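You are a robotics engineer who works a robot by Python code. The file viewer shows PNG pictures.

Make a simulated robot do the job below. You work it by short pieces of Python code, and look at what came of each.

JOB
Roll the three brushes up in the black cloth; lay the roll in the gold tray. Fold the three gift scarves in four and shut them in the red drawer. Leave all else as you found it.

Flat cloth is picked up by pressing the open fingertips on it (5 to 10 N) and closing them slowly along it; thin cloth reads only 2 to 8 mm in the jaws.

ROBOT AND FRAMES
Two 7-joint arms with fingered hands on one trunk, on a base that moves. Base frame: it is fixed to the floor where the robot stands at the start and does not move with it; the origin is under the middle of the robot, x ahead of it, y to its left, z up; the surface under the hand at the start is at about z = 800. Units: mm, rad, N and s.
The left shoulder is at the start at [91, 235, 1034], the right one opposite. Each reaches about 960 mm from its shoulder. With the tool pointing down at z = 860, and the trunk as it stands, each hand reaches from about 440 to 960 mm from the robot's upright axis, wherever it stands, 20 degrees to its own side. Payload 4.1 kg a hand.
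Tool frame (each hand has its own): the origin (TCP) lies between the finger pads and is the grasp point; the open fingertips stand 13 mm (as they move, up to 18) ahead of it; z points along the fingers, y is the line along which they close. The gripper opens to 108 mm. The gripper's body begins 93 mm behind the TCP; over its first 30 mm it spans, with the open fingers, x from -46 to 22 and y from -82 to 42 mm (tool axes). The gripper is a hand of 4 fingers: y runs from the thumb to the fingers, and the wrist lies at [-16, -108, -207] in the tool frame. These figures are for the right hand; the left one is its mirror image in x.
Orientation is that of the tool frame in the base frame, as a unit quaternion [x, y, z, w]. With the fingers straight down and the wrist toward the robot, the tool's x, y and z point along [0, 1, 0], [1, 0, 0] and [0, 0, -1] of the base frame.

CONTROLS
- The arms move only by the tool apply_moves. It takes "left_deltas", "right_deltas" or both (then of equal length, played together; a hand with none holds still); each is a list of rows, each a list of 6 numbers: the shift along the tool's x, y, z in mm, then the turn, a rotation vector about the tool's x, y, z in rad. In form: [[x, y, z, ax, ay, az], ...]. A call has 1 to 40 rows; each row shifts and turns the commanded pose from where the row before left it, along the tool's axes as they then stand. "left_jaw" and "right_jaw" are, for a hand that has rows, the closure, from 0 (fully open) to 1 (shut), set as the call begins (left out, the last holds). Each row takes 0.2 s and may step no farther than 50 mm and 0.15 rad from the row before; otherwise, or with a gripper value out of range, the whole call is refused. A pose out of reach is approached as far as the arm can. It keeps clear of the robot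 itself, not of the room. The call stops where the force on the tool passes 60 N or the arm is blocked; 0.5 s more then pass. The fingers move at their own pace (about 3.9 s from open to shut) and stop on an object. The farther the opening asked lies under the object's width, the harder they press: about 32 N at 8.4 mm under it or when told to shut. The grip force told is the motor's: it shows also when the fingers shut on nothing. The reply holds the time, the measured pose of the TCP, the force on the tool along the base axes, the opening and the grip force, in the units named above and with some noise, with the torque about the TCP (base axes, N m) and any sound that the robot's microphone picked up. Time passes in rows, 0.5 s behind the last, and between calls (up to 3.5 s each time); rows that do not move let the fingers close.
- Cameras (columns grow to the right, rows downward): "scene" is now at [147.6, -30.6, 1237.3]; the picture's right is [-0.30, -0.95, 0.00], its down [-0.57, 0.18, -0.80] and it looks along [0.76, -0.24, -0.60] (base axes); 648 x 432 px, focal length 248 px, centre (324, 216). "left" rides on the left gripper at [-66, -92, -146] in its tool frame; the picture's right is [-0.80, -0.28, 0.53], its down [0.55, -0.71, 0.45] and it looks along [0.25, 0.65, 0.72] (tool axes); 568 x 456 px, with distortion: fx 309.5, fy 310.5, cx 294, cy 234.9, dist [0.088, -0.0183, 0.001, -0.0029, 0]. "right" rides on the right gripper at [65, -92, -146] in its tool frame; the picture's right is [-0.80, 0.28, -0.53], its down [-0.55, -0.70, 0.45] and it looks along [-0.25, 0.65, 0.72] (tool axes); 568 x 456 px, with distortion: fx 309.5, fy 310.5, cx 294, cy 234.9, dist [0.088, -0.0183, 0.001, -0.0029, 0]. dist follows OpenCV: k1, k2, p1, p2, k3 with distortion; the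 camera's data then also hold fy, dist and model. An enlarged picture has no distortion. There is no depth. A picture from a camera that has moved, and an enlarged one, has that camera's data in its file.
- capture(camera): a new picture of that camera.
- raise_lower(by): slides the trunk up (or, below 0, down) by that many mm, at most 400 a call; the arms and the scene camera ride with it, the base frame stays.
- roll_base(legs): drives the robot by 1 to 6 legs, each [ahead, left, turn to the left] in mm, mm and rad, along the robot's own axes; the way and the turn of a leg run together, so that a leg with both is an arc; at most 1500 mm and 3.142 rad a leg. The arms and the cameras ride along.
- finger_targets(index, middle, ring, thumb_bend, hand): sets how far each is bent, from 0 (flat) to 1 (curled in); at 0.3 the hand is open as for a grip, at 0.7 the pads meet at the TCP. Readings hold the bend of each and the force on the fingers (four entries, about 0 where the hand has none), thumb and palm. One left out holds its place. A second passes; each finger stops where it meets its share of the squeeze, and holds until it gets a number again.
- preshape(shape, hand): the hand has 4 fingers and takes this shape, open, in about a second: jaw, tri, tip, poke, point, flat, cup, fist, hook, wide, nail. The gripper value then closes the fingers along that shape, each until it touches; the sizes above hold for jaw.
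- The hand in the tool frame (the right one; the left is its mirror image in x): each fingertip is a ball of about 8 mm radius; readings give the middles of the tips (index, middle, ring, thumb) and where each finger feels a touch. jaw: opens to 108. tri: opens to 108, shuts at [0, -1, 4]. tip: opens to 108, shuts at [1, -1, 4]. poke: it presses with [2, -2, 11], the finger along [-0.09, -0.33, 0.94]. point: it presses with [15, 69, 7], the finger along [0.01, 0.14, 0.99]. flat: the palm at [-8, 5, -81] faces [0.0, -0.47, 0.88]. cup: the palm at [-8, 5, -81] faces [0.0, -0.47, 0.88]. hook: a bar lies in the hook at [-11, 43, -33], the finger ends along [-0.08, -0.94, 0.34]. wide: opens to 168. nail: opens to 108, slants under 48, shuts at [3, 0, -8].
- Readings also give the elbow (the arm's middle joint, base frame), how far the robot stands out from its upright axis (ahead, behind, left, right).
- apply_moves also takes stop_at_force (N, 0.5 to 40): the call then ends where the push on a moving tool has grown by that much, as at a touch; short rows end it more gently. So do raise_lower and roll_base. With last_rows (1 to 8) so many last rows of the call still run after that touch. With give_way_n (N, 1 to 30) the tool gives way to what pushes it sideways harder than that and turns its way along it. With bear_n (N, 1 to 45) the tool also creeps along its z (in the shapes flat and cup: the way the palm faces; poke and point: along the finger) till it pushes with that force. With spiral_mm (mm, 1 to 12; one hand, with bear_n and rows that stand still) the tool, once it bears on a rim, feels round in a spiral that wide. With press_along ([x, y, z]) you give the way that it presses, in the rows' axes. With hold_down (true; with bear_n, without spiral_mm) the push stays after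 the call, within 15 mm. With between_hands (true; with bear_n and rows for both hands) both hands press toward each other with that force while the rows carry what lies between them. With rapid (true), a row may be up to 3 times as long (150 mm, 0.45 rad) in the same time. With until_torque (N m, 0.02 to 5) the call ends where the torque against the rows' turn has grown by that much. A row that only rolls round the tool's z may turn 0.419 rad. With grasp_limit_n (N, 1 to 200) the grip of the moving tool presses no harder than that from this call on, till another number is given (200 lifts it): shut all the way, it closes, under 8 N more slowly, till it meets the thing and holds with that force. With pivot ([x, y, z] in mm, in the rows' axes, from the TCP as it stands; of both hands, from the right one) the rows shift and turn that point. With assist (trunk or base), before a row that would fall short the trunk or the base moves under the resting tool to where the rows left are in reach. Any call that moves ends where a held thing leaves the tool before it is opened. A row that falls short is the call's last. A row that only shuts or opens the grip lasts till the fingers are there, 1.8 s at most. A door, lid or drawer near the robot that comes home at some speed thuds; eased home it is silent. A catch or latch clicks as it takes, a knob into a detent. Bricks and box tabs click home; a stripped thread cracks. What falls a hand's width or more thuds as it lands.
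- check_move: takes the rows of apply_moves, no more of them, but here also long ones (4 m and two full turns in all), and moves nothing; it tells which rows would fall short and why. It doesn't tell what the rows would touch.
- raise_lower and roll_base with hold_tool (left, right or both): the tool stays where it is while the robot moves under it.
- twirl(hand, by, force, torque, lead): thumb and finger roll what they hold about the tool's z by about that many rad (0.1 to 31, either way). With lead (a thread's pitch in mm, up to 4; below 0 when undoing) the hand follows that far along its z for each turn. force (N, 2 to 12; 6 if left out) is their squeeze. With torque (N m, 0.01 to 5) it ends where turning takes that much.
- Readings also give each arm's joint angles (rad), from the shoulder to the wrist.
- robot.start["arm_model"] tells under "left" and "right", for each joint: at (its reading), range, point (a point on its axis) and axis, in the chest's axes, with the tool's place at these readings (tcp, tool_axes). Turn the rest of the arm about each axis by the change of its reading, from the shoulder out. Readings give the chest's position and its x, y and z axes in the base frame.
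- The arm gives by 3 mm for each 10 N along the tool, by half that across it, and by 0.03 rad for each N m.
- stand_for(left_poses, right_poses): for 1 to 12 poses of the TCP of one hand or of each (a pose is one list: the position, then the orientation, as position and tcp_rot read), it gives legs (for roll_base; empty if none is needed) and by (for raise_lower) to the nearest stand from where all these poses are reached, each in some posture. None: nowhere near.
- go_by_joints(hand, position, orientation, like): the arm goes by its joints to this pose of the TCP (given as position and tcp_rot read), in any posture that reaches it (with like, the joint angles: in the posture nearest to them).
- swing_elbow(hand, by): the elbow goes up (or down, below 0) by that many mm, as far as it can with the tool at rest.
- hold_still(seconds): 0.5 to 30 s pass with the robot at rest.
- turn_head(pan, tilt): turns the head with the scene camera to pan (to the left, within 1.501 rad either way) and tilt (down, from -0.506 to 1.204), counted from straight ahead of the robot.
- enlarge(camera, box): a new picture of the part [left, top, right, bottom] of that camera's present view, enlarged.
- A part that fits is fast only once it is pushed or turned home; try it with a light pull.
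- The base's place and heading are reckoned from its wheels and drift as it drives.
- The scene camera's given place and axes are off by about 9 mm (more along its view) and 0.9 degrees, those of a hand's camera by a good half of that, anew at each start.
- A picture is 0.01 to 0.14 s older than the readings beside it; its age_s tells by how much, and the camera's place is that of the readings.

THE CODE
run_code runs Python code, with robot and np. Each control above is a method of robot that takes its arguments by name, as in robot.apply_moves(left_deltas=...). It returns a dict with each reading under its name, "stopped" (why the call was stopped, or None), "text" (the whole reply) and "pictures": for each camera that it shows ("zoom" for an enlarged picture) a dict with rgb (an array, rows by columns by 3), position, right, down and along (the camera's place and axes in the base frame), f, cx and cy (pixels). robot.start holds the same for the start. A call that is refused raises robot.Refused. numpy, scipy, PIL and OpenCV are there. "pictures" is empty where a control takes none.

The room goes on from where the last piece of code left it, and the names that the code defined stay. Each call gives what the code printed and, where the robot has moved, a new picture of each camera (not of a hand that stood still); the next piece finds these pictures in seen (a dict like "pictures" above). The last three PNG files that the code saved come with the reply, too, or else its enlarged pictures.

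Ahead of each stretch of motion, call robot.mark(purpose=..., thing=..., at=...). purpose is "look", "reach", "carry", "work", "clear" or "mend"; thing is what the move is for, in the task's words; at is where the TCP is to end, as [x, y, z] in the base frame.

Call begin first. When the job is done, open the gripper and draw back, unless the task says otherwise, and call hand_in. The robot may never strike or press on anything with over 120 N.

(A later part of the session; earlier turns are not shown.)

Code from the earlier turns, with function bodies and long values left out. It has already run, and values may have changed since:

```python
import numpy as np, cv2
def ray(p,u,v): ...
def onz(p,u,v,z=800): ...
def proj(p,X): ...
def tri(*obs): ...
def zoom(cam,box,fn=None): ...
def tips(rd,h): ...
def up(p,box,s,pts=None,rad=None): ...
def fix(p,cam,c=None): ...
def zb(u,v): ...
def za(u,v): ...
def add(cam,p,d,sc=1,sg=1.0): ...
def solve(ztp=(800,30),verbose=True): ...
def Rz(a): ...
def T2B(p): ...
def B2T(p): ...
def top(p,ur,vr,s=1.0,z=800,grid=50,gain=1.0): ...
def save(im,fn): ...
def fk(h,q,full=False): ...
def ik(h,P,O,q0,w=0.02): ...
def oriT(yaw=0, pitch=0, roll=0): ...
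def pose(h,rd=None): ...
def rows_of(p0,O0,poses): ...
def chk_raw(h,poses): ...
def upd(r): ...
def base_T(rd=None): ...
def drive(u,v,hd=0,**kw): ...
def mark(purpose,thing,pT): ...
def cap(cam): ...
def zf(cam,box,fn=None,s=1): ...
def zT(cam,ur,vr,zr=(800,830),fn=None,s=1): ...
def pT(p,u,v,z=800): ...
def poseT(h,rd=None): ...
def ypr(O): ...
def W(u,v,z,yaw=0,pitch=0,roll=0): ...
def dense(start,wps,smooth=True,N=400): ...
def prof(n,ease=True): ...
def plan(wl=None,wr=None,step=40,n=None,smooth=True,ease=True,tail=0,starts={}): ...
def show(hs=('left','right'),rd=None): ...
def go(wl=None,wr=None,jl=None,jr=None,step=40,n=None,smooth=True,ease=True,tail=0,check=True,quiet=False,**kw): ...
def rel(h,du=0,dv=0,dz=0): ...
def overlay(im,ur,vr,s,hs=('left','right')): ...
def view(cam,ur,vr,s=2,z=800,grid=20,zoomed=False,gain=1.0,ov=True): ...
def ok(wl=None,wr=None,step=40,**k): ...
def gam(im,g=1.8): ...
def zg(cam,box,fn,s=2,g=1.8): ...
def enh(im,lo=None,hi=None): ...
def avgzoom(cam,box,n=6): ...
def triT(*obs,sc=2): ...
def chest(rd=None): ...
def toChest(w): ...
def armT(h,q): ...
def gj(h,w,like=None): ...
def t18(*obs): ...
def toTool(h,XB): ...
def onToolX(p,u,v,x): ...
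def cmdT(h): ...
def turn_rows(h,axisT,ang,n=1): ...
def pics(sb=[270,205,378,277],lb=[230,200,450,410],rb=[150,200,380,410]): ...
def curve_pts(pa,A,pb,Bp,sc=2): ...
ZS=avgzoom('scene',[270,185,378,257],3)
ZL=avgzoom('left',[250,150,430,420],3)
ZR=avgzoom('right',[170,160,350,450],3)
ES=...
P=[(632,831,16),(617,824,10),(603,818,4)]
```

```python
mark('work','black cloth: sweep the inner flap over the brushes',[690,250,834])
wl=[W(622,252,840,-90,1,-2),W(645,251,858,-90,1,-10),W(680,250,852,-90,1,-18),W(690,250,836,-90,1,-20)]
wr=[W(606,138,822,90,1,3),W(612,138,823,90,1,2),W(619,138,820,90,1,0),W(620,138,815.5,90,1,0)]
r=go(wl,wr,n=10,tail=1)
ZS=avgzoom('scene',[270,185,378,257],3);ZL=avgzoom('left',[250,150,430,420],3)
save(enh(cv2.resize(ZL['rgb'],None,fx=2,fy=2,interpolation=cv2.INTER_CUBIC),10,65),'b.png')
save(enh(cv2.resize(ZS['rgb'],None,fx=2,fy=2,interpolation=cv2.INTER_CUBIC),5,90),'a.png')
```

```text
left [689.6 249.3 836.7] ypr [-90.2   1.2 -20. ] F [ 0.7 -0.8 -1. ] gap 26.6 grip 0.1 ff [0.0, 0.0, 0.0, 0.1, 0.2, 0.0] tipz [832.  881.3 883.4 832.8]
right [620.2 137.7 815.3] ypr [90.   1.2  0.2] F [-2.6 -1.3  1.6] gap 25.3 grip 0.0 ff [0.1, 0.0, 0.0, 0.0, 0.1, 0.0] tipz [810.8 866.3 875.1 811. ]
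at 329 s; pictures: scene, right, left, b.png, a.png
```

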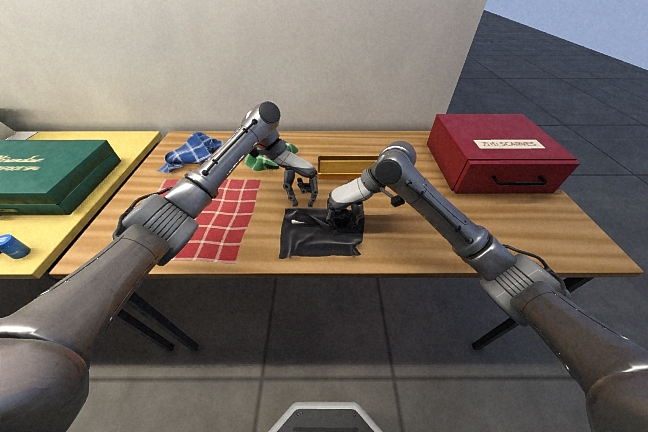

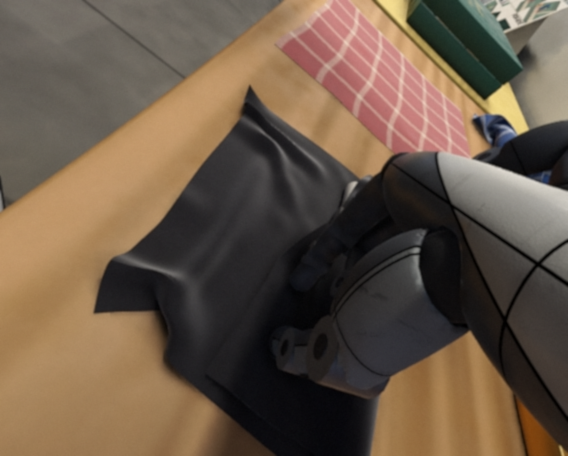

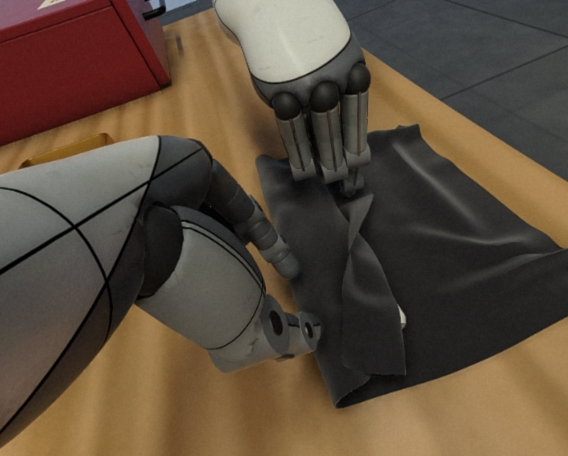

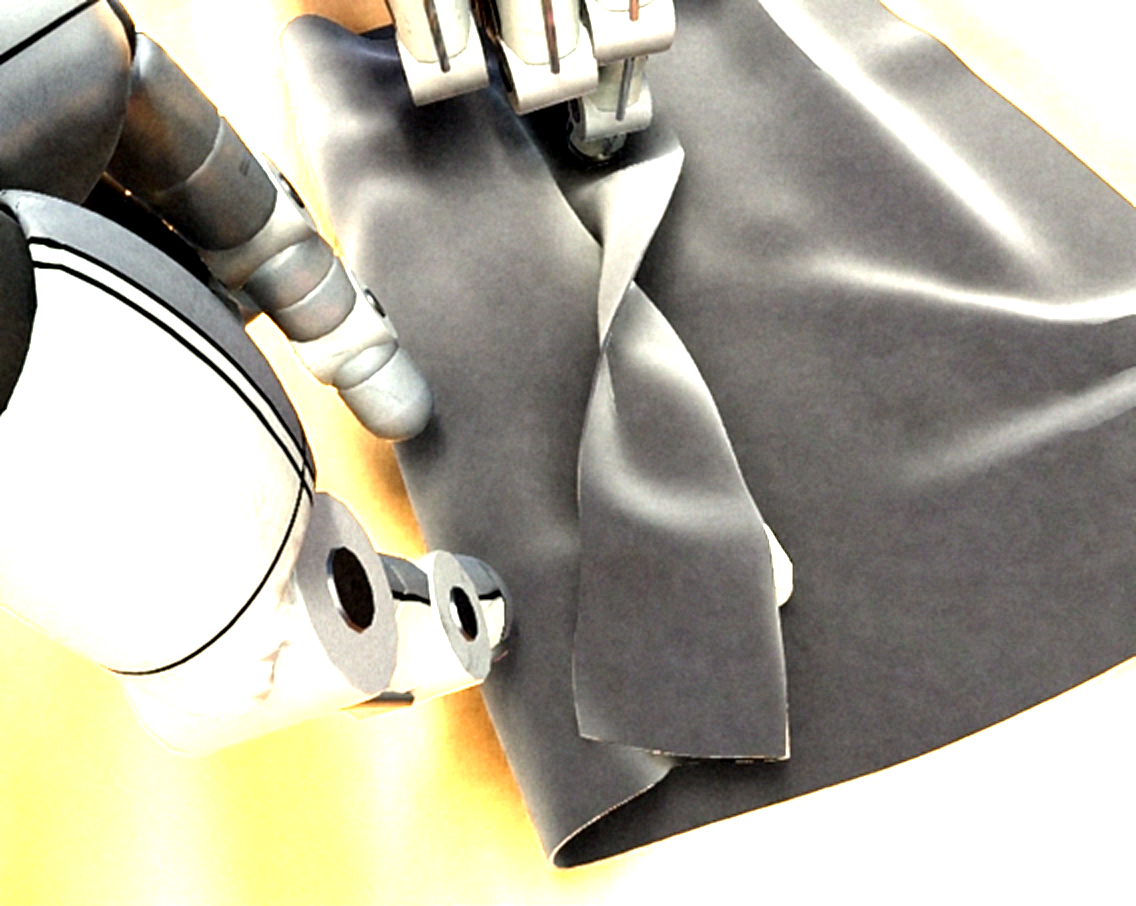

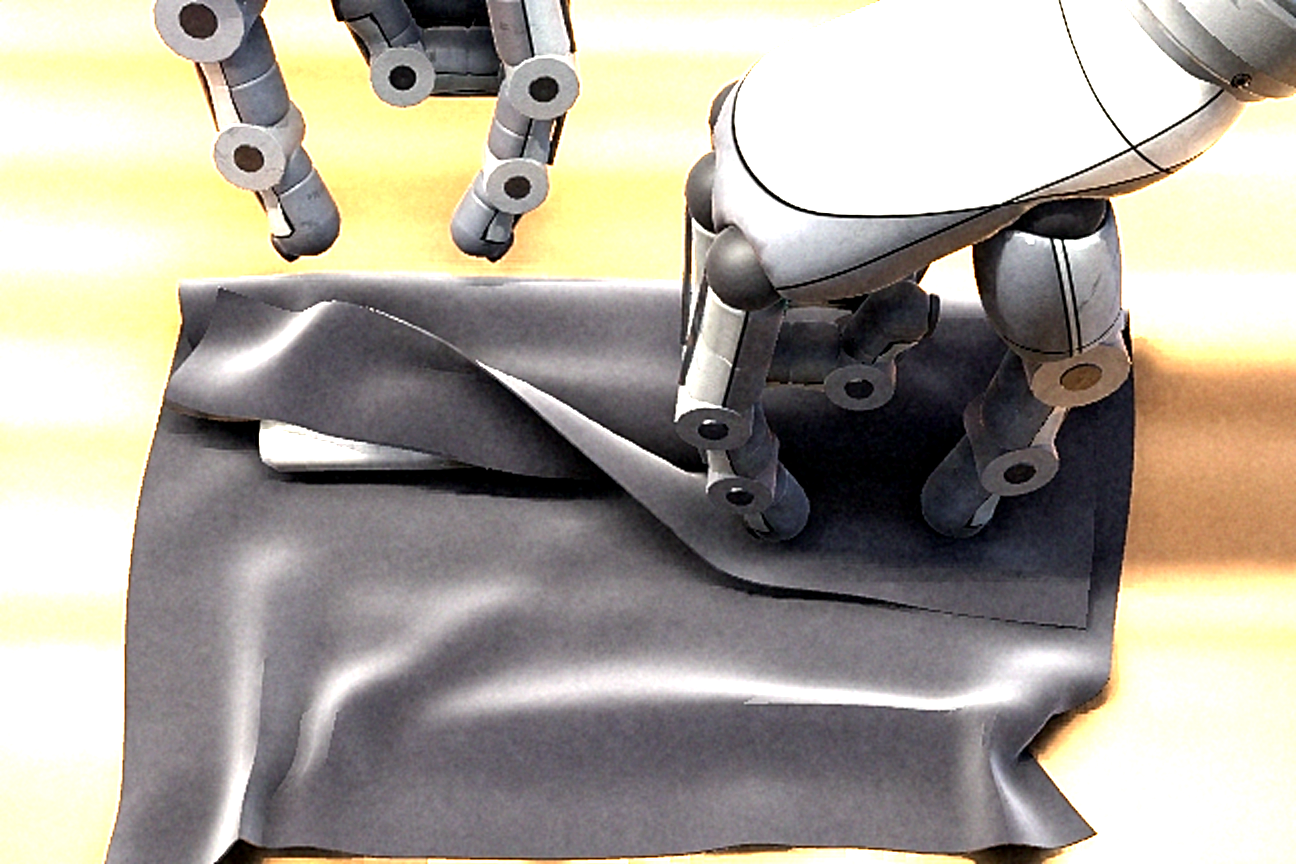

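```python
mark('work','black cloth: sweep the inner flap over the brushes',[600,260,818])
P=[(675,252,831,-20),(660,254,831.5,-20),(645,256,833.5,-20),(630,258,831,-16),(615,260,824,-10),(600,261,817.5,-4)]
r=go([W(u,v,z,-90,1,ro) for u,v,z,ro in P],None,n=14,tail=1)
pics(sb=[270,185,378,257],lb=[160,150,450,450],rb=[90,150,380,450])
```

```text
left [600.1 261.3 816.6] ypr [-90.1   0.9  -3.7] F [ 0. -1. -1.] gap 26.6 grip 0.0 ff [0.0, 0.1, 0.0, 0.0, 0.0, 0.0] tipz [811.5 866.9 874.2 813. ]
at 333 s; pictures: scene, left, a.png, b.png
```

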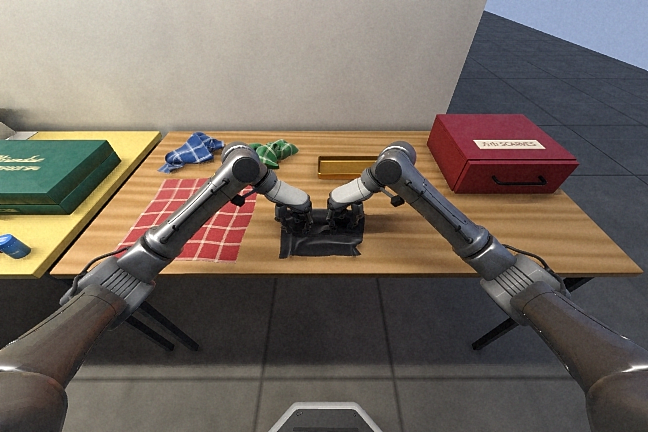

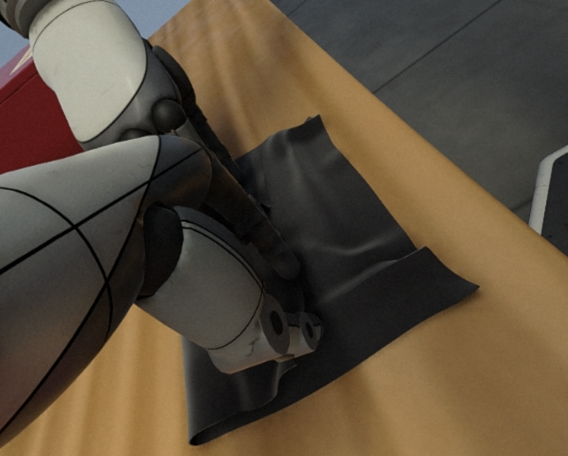

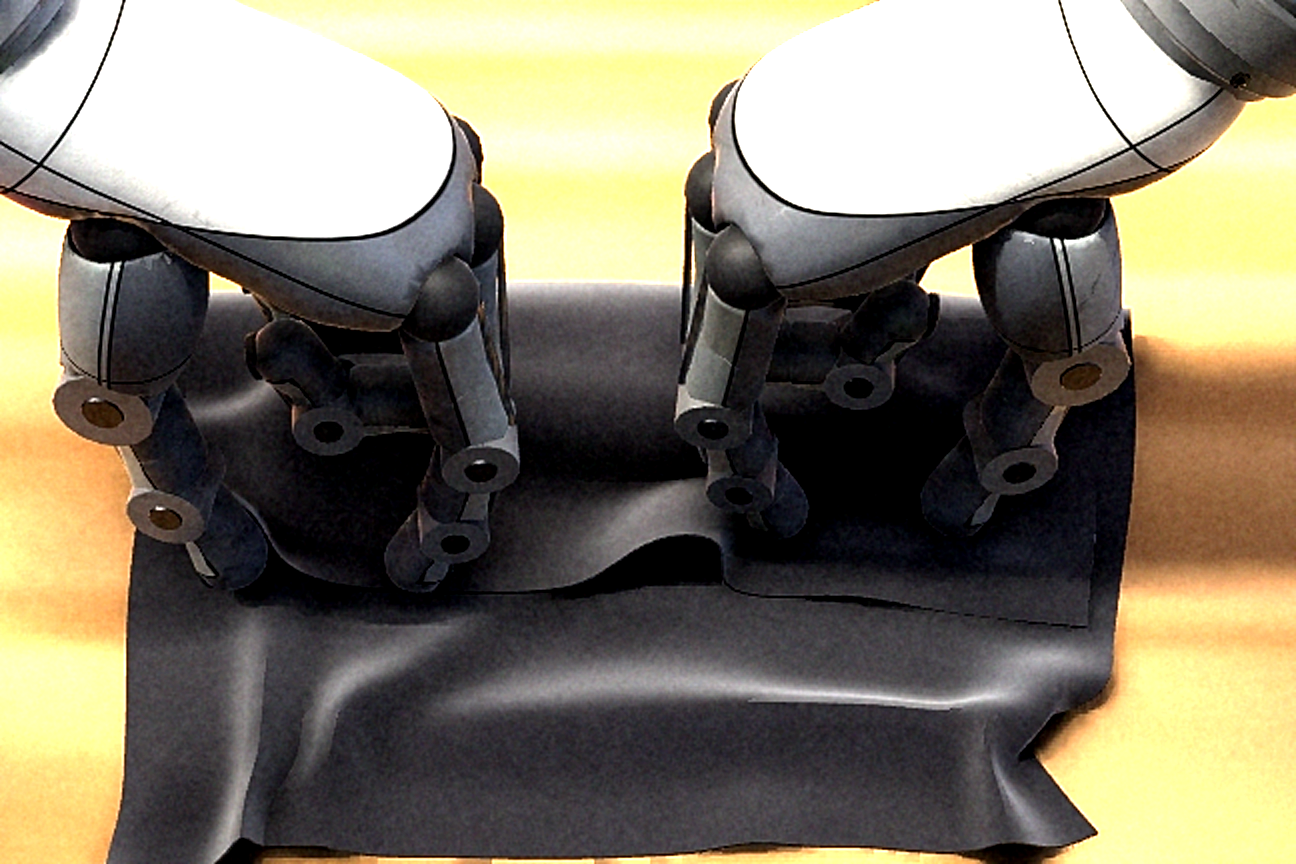

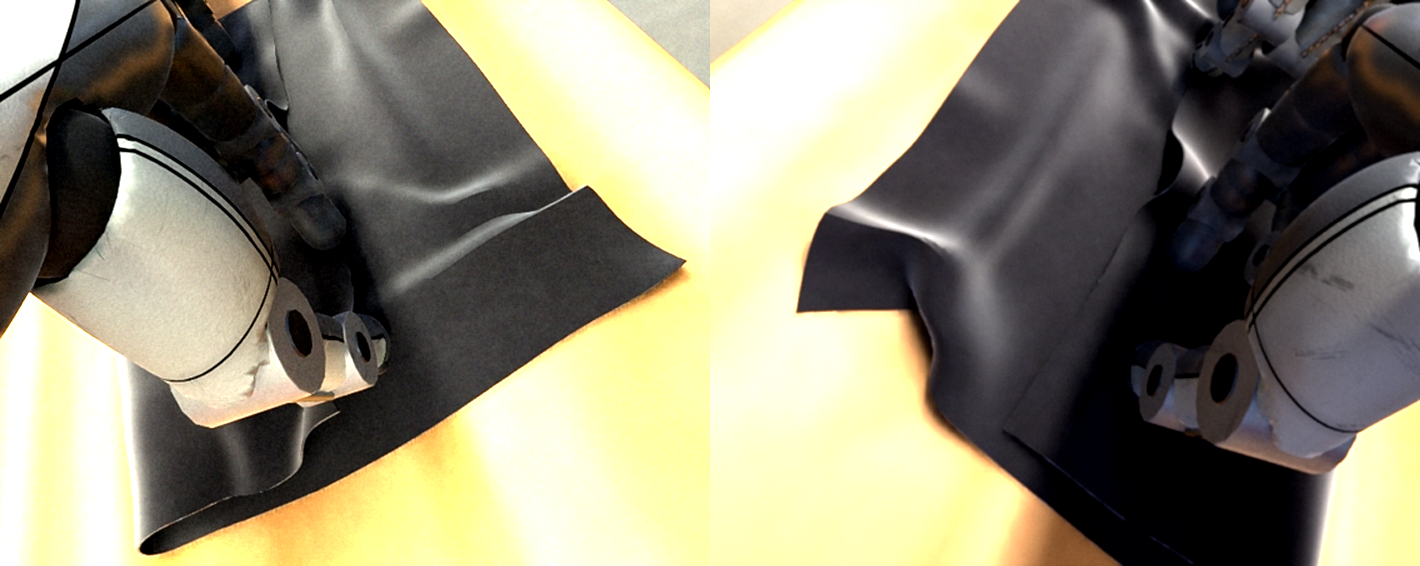

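```python
mark('work','black cloth: draw the inner end up to the brushes',[626,250,838])
wl=[W(601,260,832,-90,1,-3),W(622,251,842,-90,1,-8)]
wr=[W(619,140,832,90,1,2),W(623,149,842,90,1,8)]
r=go(wl,wr,n=6,tail=1)
pics(sb=[270,190,378,262],lb=[160,150,450,450],rb=[90,150,380,450])
```

```text
left [622.4 251.2 842.1] ypr [-90.2   0.9  -8.2] F [ 0.6 -1.8 -0.9] gap 26.6 grip 0.0 ff [0.0, 0.0, 0.0, 0.0, 0.1, 0.0] tipz [837.  891.2 897.1 838.4]
right [622.7 149.4 842.4] ypr [90.   1.2  7.6] F [-1.  -1.6  0.4] gap 25.3 grip 0.0 ff [0.0, 0.0, 0.0, 0.1, 0.1, 0.1] tipz [838.  891.7 898.2 838.1]
at 334 s; pictures: scene, right, left, a.png, b.png
```

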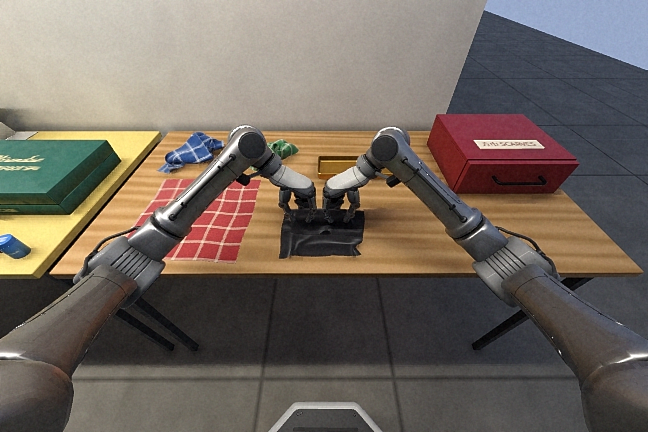

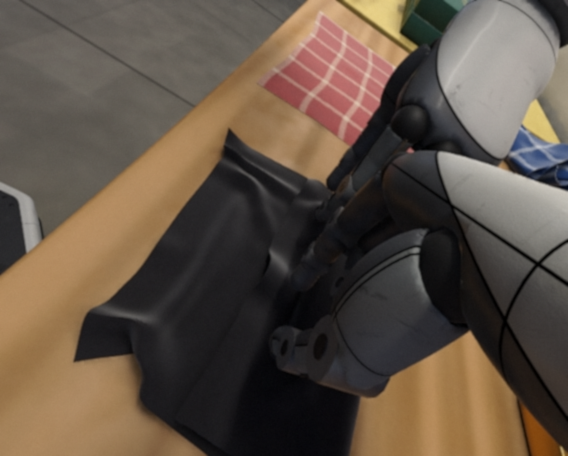

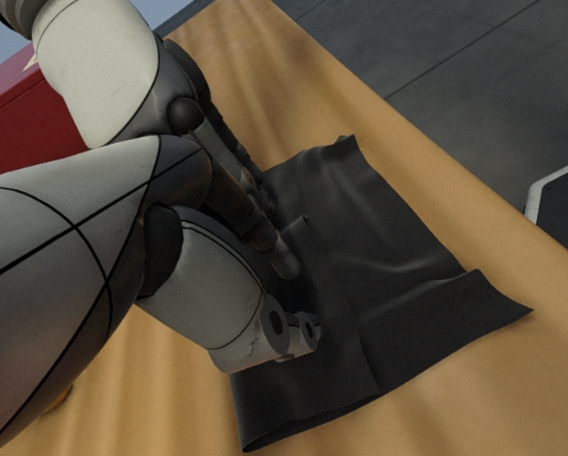

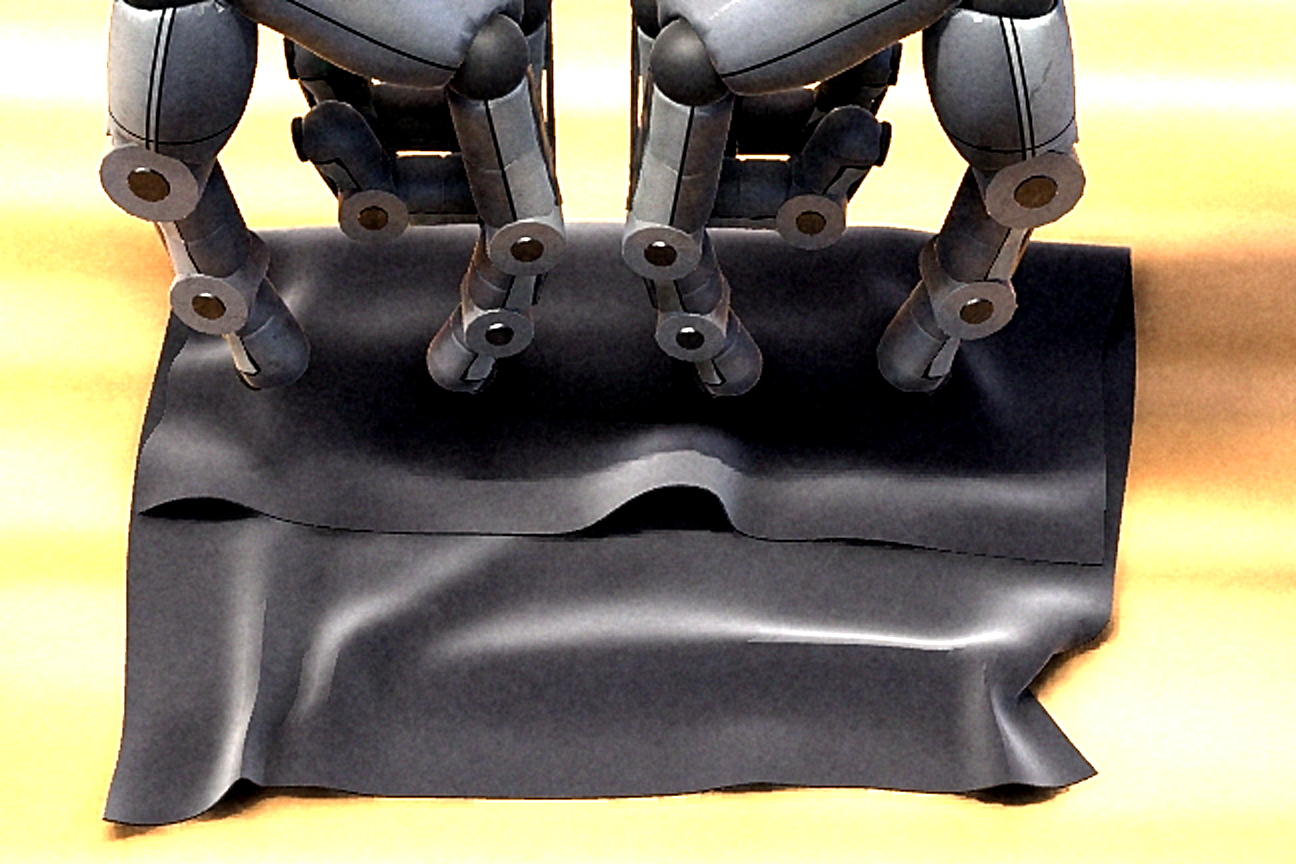

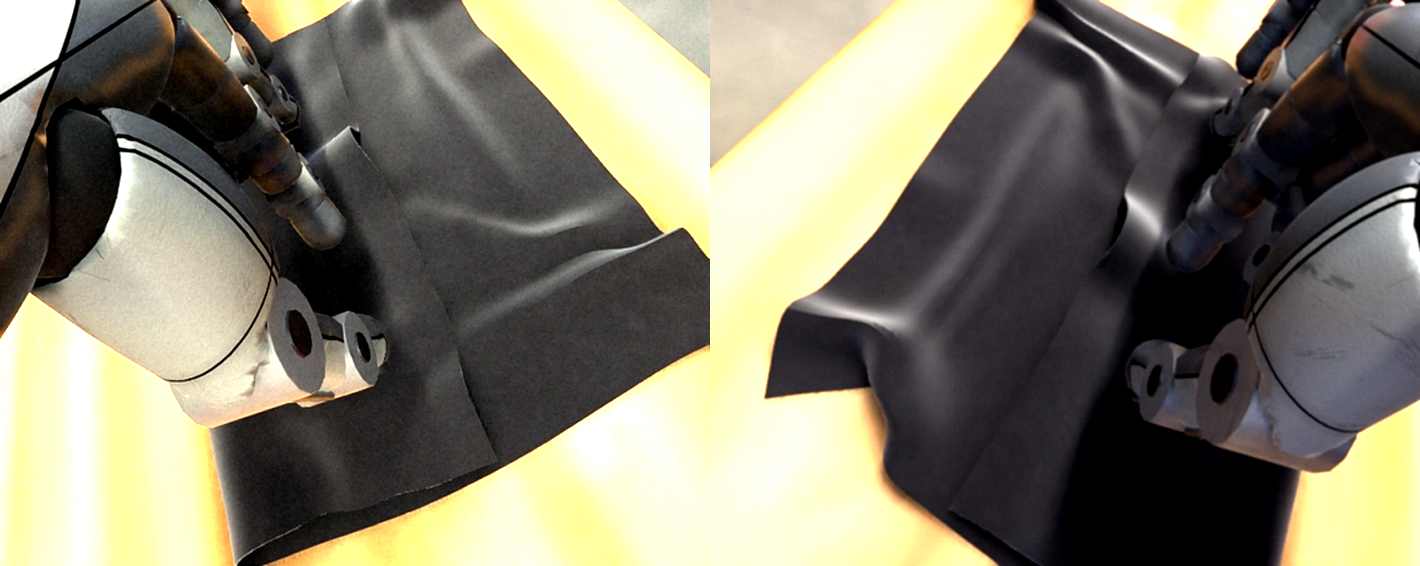

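```python
mark('work','black cloth: draw the inner end up to the brushes',[690,250,829])
B=[(622,823),(626.5,818.3),(632,821.5),(638.5,824.7),(652.5,827),(666.5,825),(678,824.2),(690,824.2)]
wl=[W(u+1.5,250,z+5,-90,1,-8) for u,z in B];wr=[W(u+2.5,150,z+4.4,90,1,8) for u,z in B]
r=go(wl,wr,n=20,tail=1)
pics(sb=[270,185,378,257],lb=[200,150,490,450],rb=[90,150,380,450])
```

```text
left [691.6 250.2 829.9] ypr [-89.7   1.4  -8.3] F [-0.  -0.3 -0.3] gap 26.2 grip 0.0 ff [0.7, 0.1, 0.0, 0.0, 0.0, 0.0] tipz [825.  879.  884.8 826. ]
right [692.7 149.9 828.5] ypr [89.9  0.6  8.2] F [-2.1 -0.9 -0.1] gap 23.3 grip 3.0 ff [0.1, 0.0, 0.0, 0.0, 0.0, 0.0] tipz [827.4 880.5 887.3 825.6]
at 340 s; pictures: scene, right, left, a.png, b.png
```

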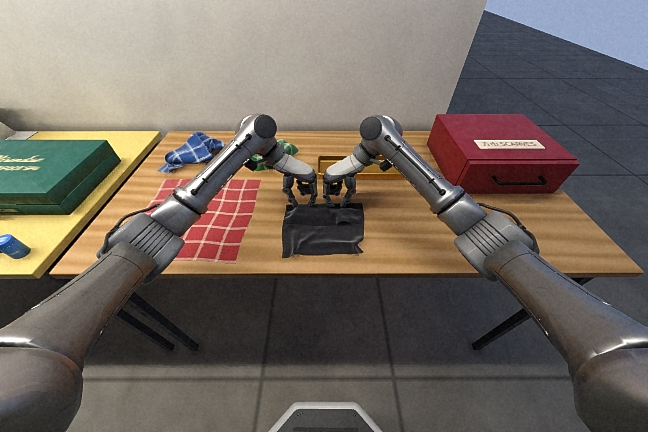

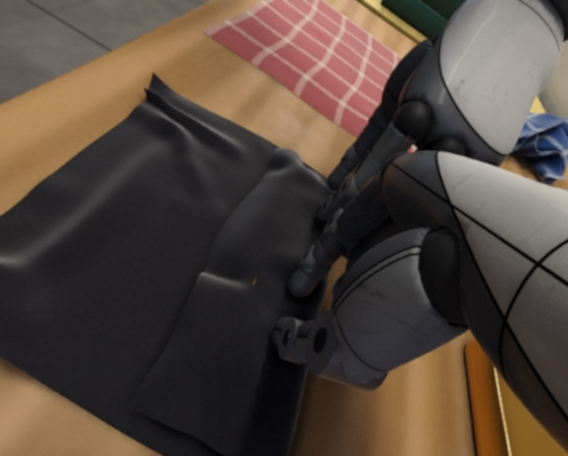

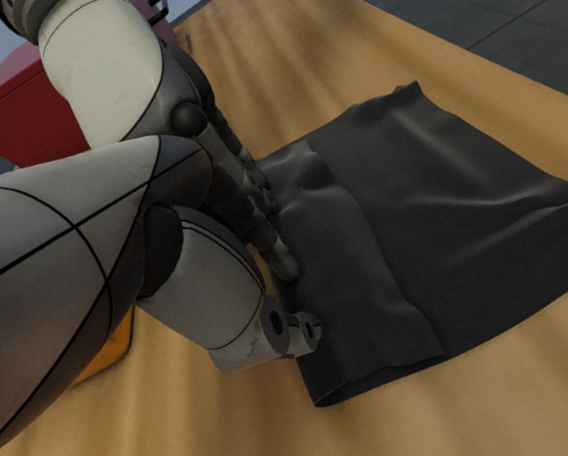

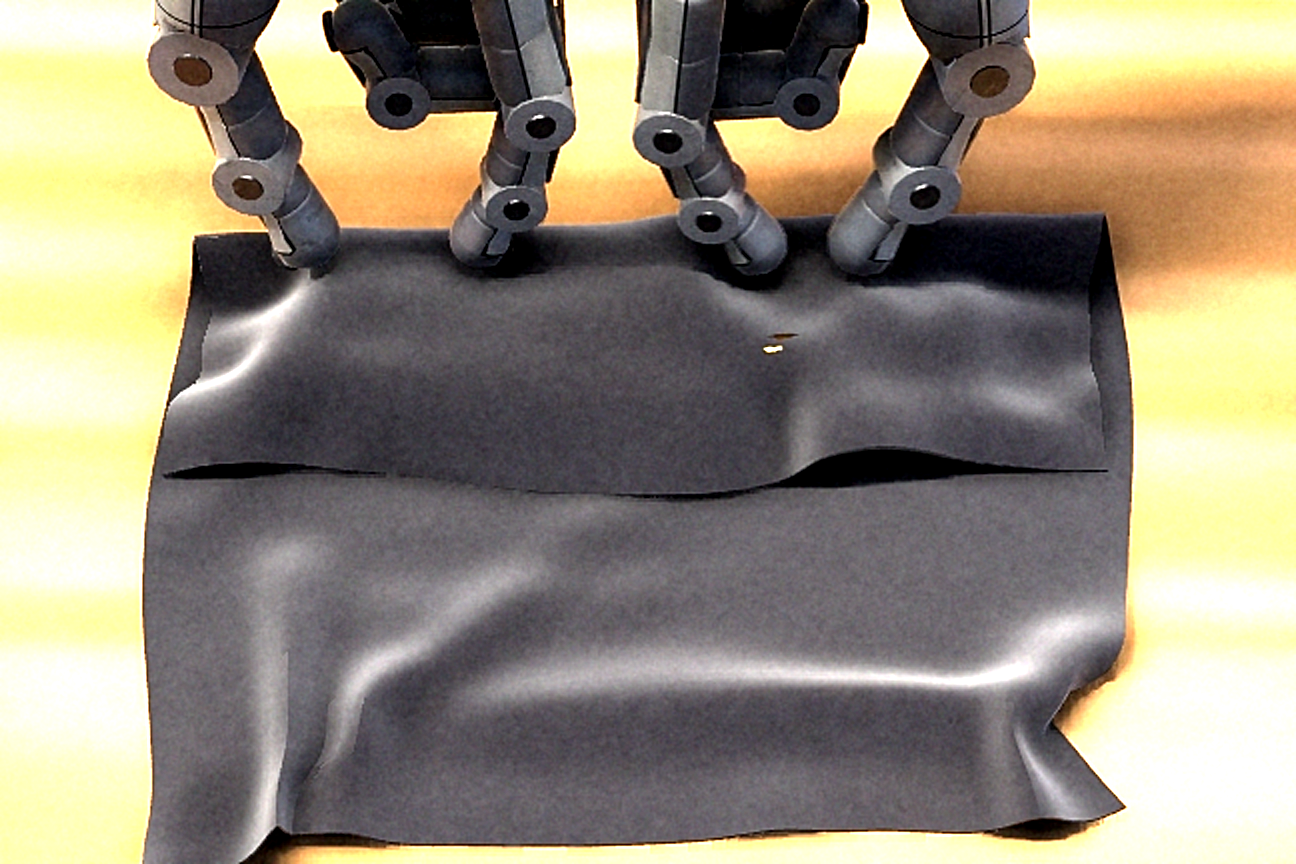

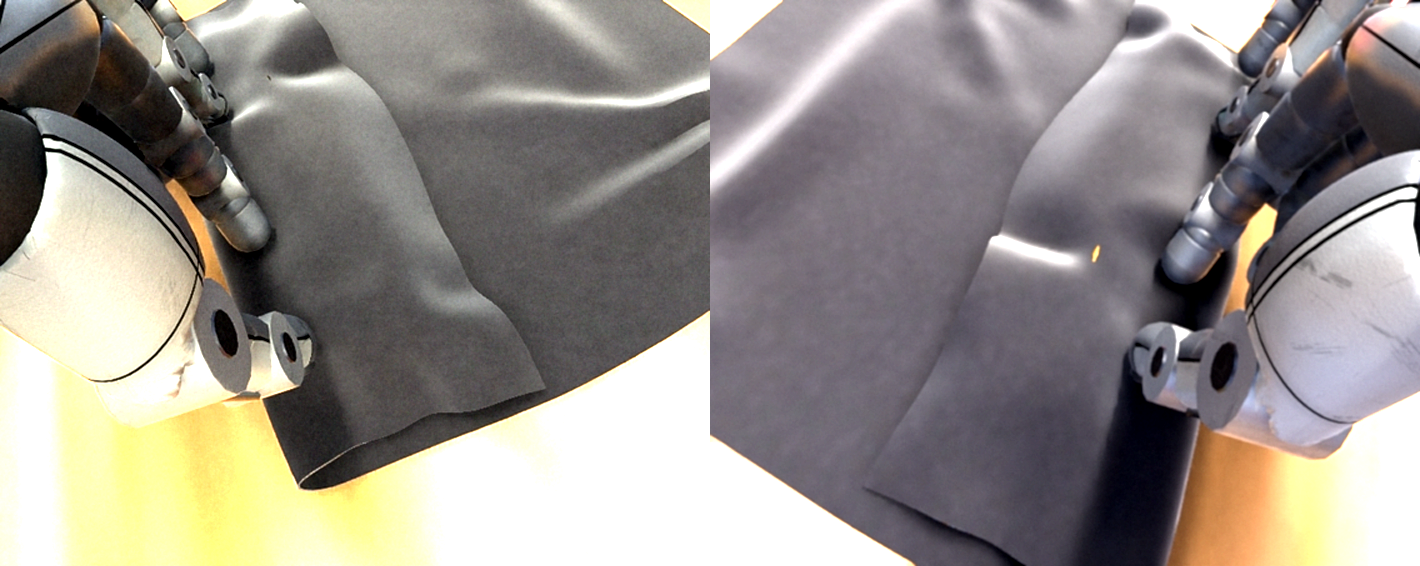

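```python
ZS=avgzoom('scene',[270,185,378,257],2);ZR=avgzoom('right',[90,150,380,450],2)
print(pT(ZS,772/2,348/2,818),pT(ZS,600/2,493/2,802),pT(ZS,600/2,228/2,815),pT(ZS,900/2,215/2,815))
mark('work','black cloth: draw the inner end up to the brushes',[705,250,831])
wl=[W(688,250,840,-90,1,-8),W(660,250,846,-90,1,-8),W(640,250,836,-90,1,-8)];wr=[W(689,148,840,90,1,8),W(661,148,846,90,1,8),W(641,148,836,90,1,8)]
B=[(641,824),(645,820),(650,822.8),(656.5,826),(670.5,828.3),(684.5,826.5),(696,826),(704,826)]
wl+=[W(u+1.5,250,z+5,-90,1,-8) for u,z in B];wr+=[W(u+2.5,148,z+4.6,90,1,8) for u,z in B]
r=go(wl,wr,n=28,tail=1)
pics(sb=[270,180,378,252],lb=[200,150,490,450],rb=[90,150,380,450])
```

```text
[661.786 158.38  818.   ] [629.445 199.424 802.   ] [706.016 200.392 815.   ] [711.047 124.762 815.   ]
left [705.2 249.7 830.7] ypr [-90.1   0.9  -7.9] F [-1.   0.6 -1.3] gap 25.5 grip 0.1 ff [0.1, 0.0, 0.0, 0.0, 0.0, 0.1] tipz [827.  879.9 885.9 827. ]
right [706.5 148.1 830.8] ypr [90.   1.3  8.2] F [-3.4 -2.   2.9] gap 23.5 grip 0.1 ff [2.9, 0.0, 0.1, 0.0, 0.0, 0.0] tipz [827.4 879.5 886.  827.2]
at 346 s; pictures: scene, right, left, a.png, b.png
```

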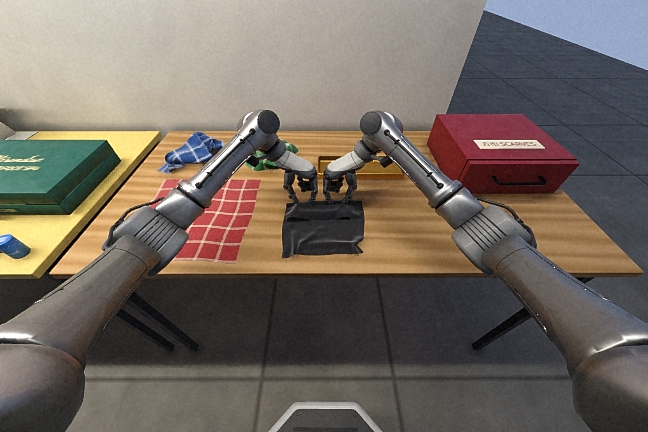

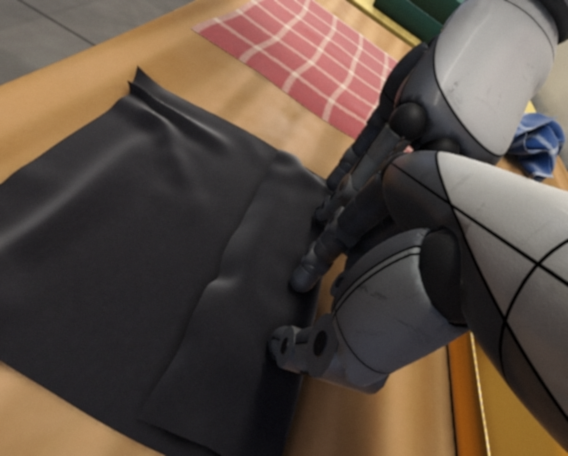

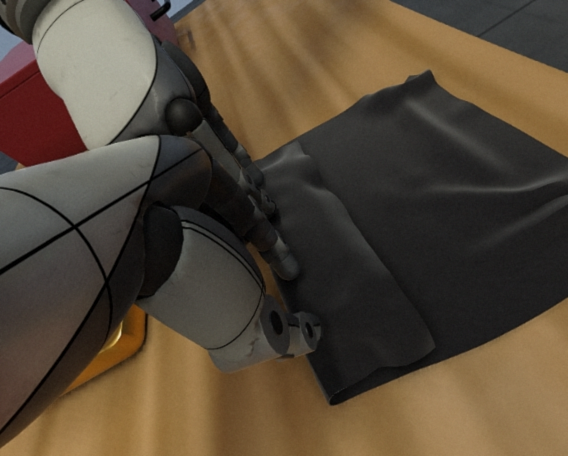

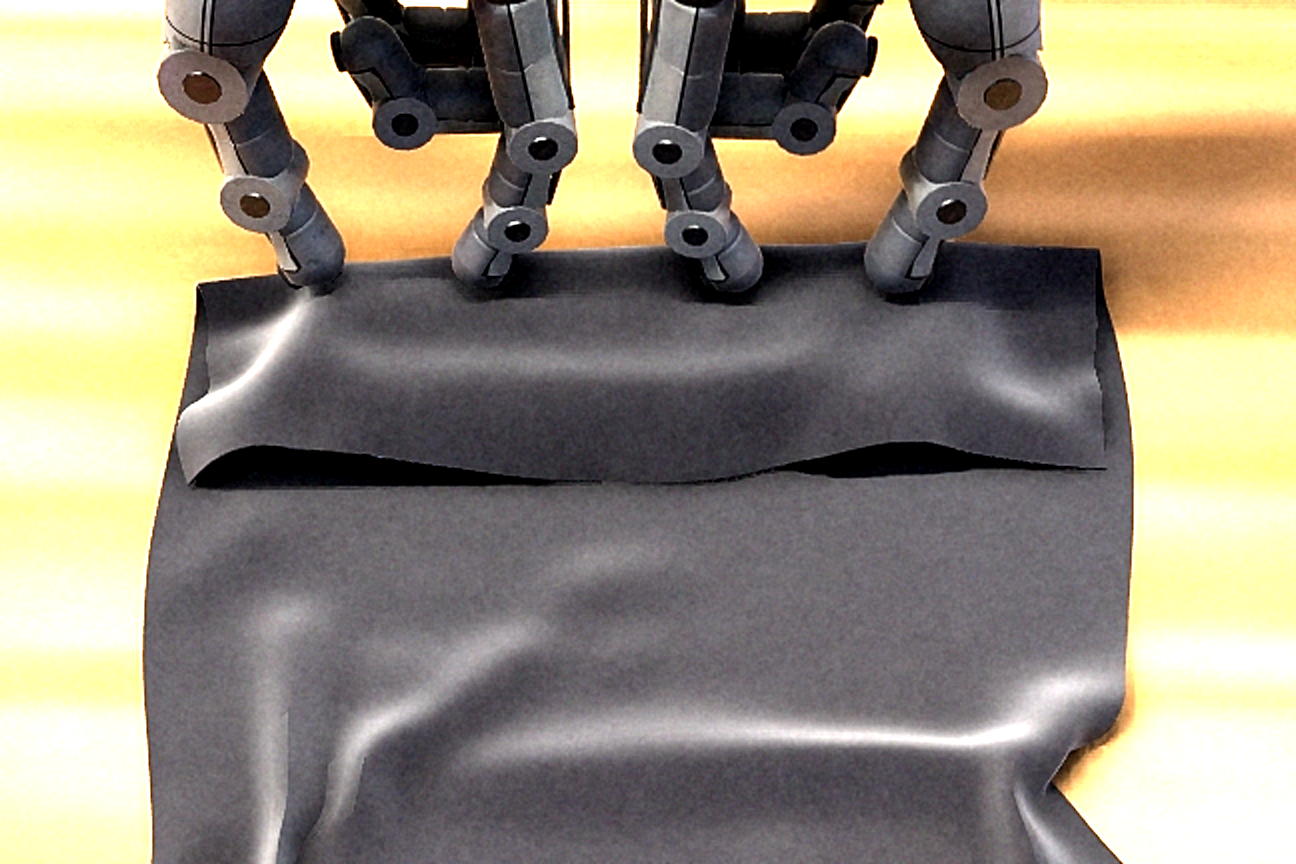

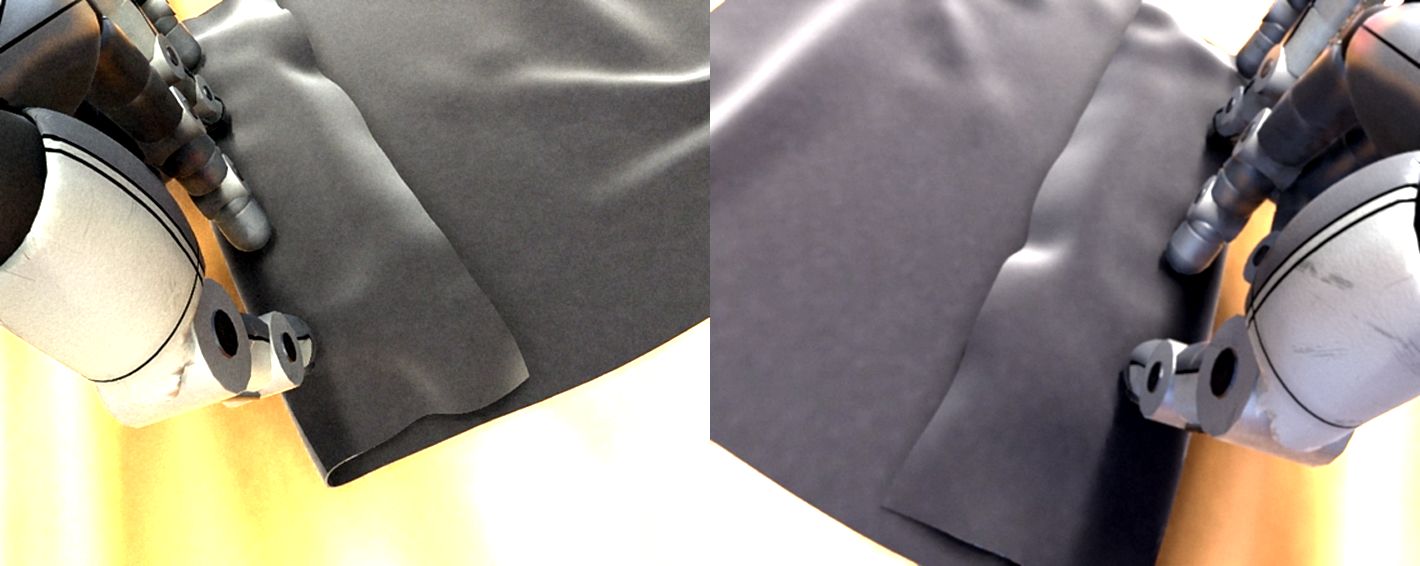

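```python
r=go([W(718,250,830.2,-90,1,-8),W(718,251,846,-90,1,-8)],[W(719,148,830.6,90,1,8),W(719,147,846,90,1,8)],n=7,smooth=False)
mark('reach','near corners of the black cloth',[552,270,850])
r=go([W(680,262,872,-90,1,-5),W(600,285,880,-90,1,0)],[W(680,128,872,90,1,5),W(600,100,880,90,1,0)],jl=.68,jr=.68,n=8,tail=1)
save(view('scene',(500,760),(40,340),s=3.5,z=803,zoomed=True,gain=1.8),'c.png')
pics(sb=[270,190,378,262],lb=[200,150,490,450],rb=[90,150,380,450])
```

```text
left [718.2 251.6 846.3] ypr [-90.1   0.9  -7.7] F [2.  0.2 0.3] gap 25.5 grip 0.0 ff [0.0, 0.0, 0.0, 0.1, 0.1, 0.0] tipz [842.5 895.6 901.6 842.6]
right [719.6 146.7 845.4] ypr [90.   0.9  7.7] F [-1.9 -2.  -0.3] gap 24.2 grip 0.0 ff [0.1, 0.0, 0.1, 0.0, 0.0, 0.0] tipz [841.8 894.3 901.  841.9]
left [600.  284.5 880.6] ypr [-90.    1.   -0.2] F [ 0.2  0.5 -0.2] gap 32.3 grip 0.1 ff [0.0, 0.0, 0.1, 0.0, 0.0, 0.0] tipz [876.7 931.4 940.  876.9]
right [599.4 100.4 880.6] ypr [90.   0.9  0.1] F [-1.3 -2.4  0.7] gap 32.3 grip 0.0 ff [0.0, 0.1, 0.0, 0.1, 0.0, 0.1] tipz [877.3 931.3 940.3 875.9]
at 350 s; pictures: scene, right, left, c.png, a.png, b.png
```

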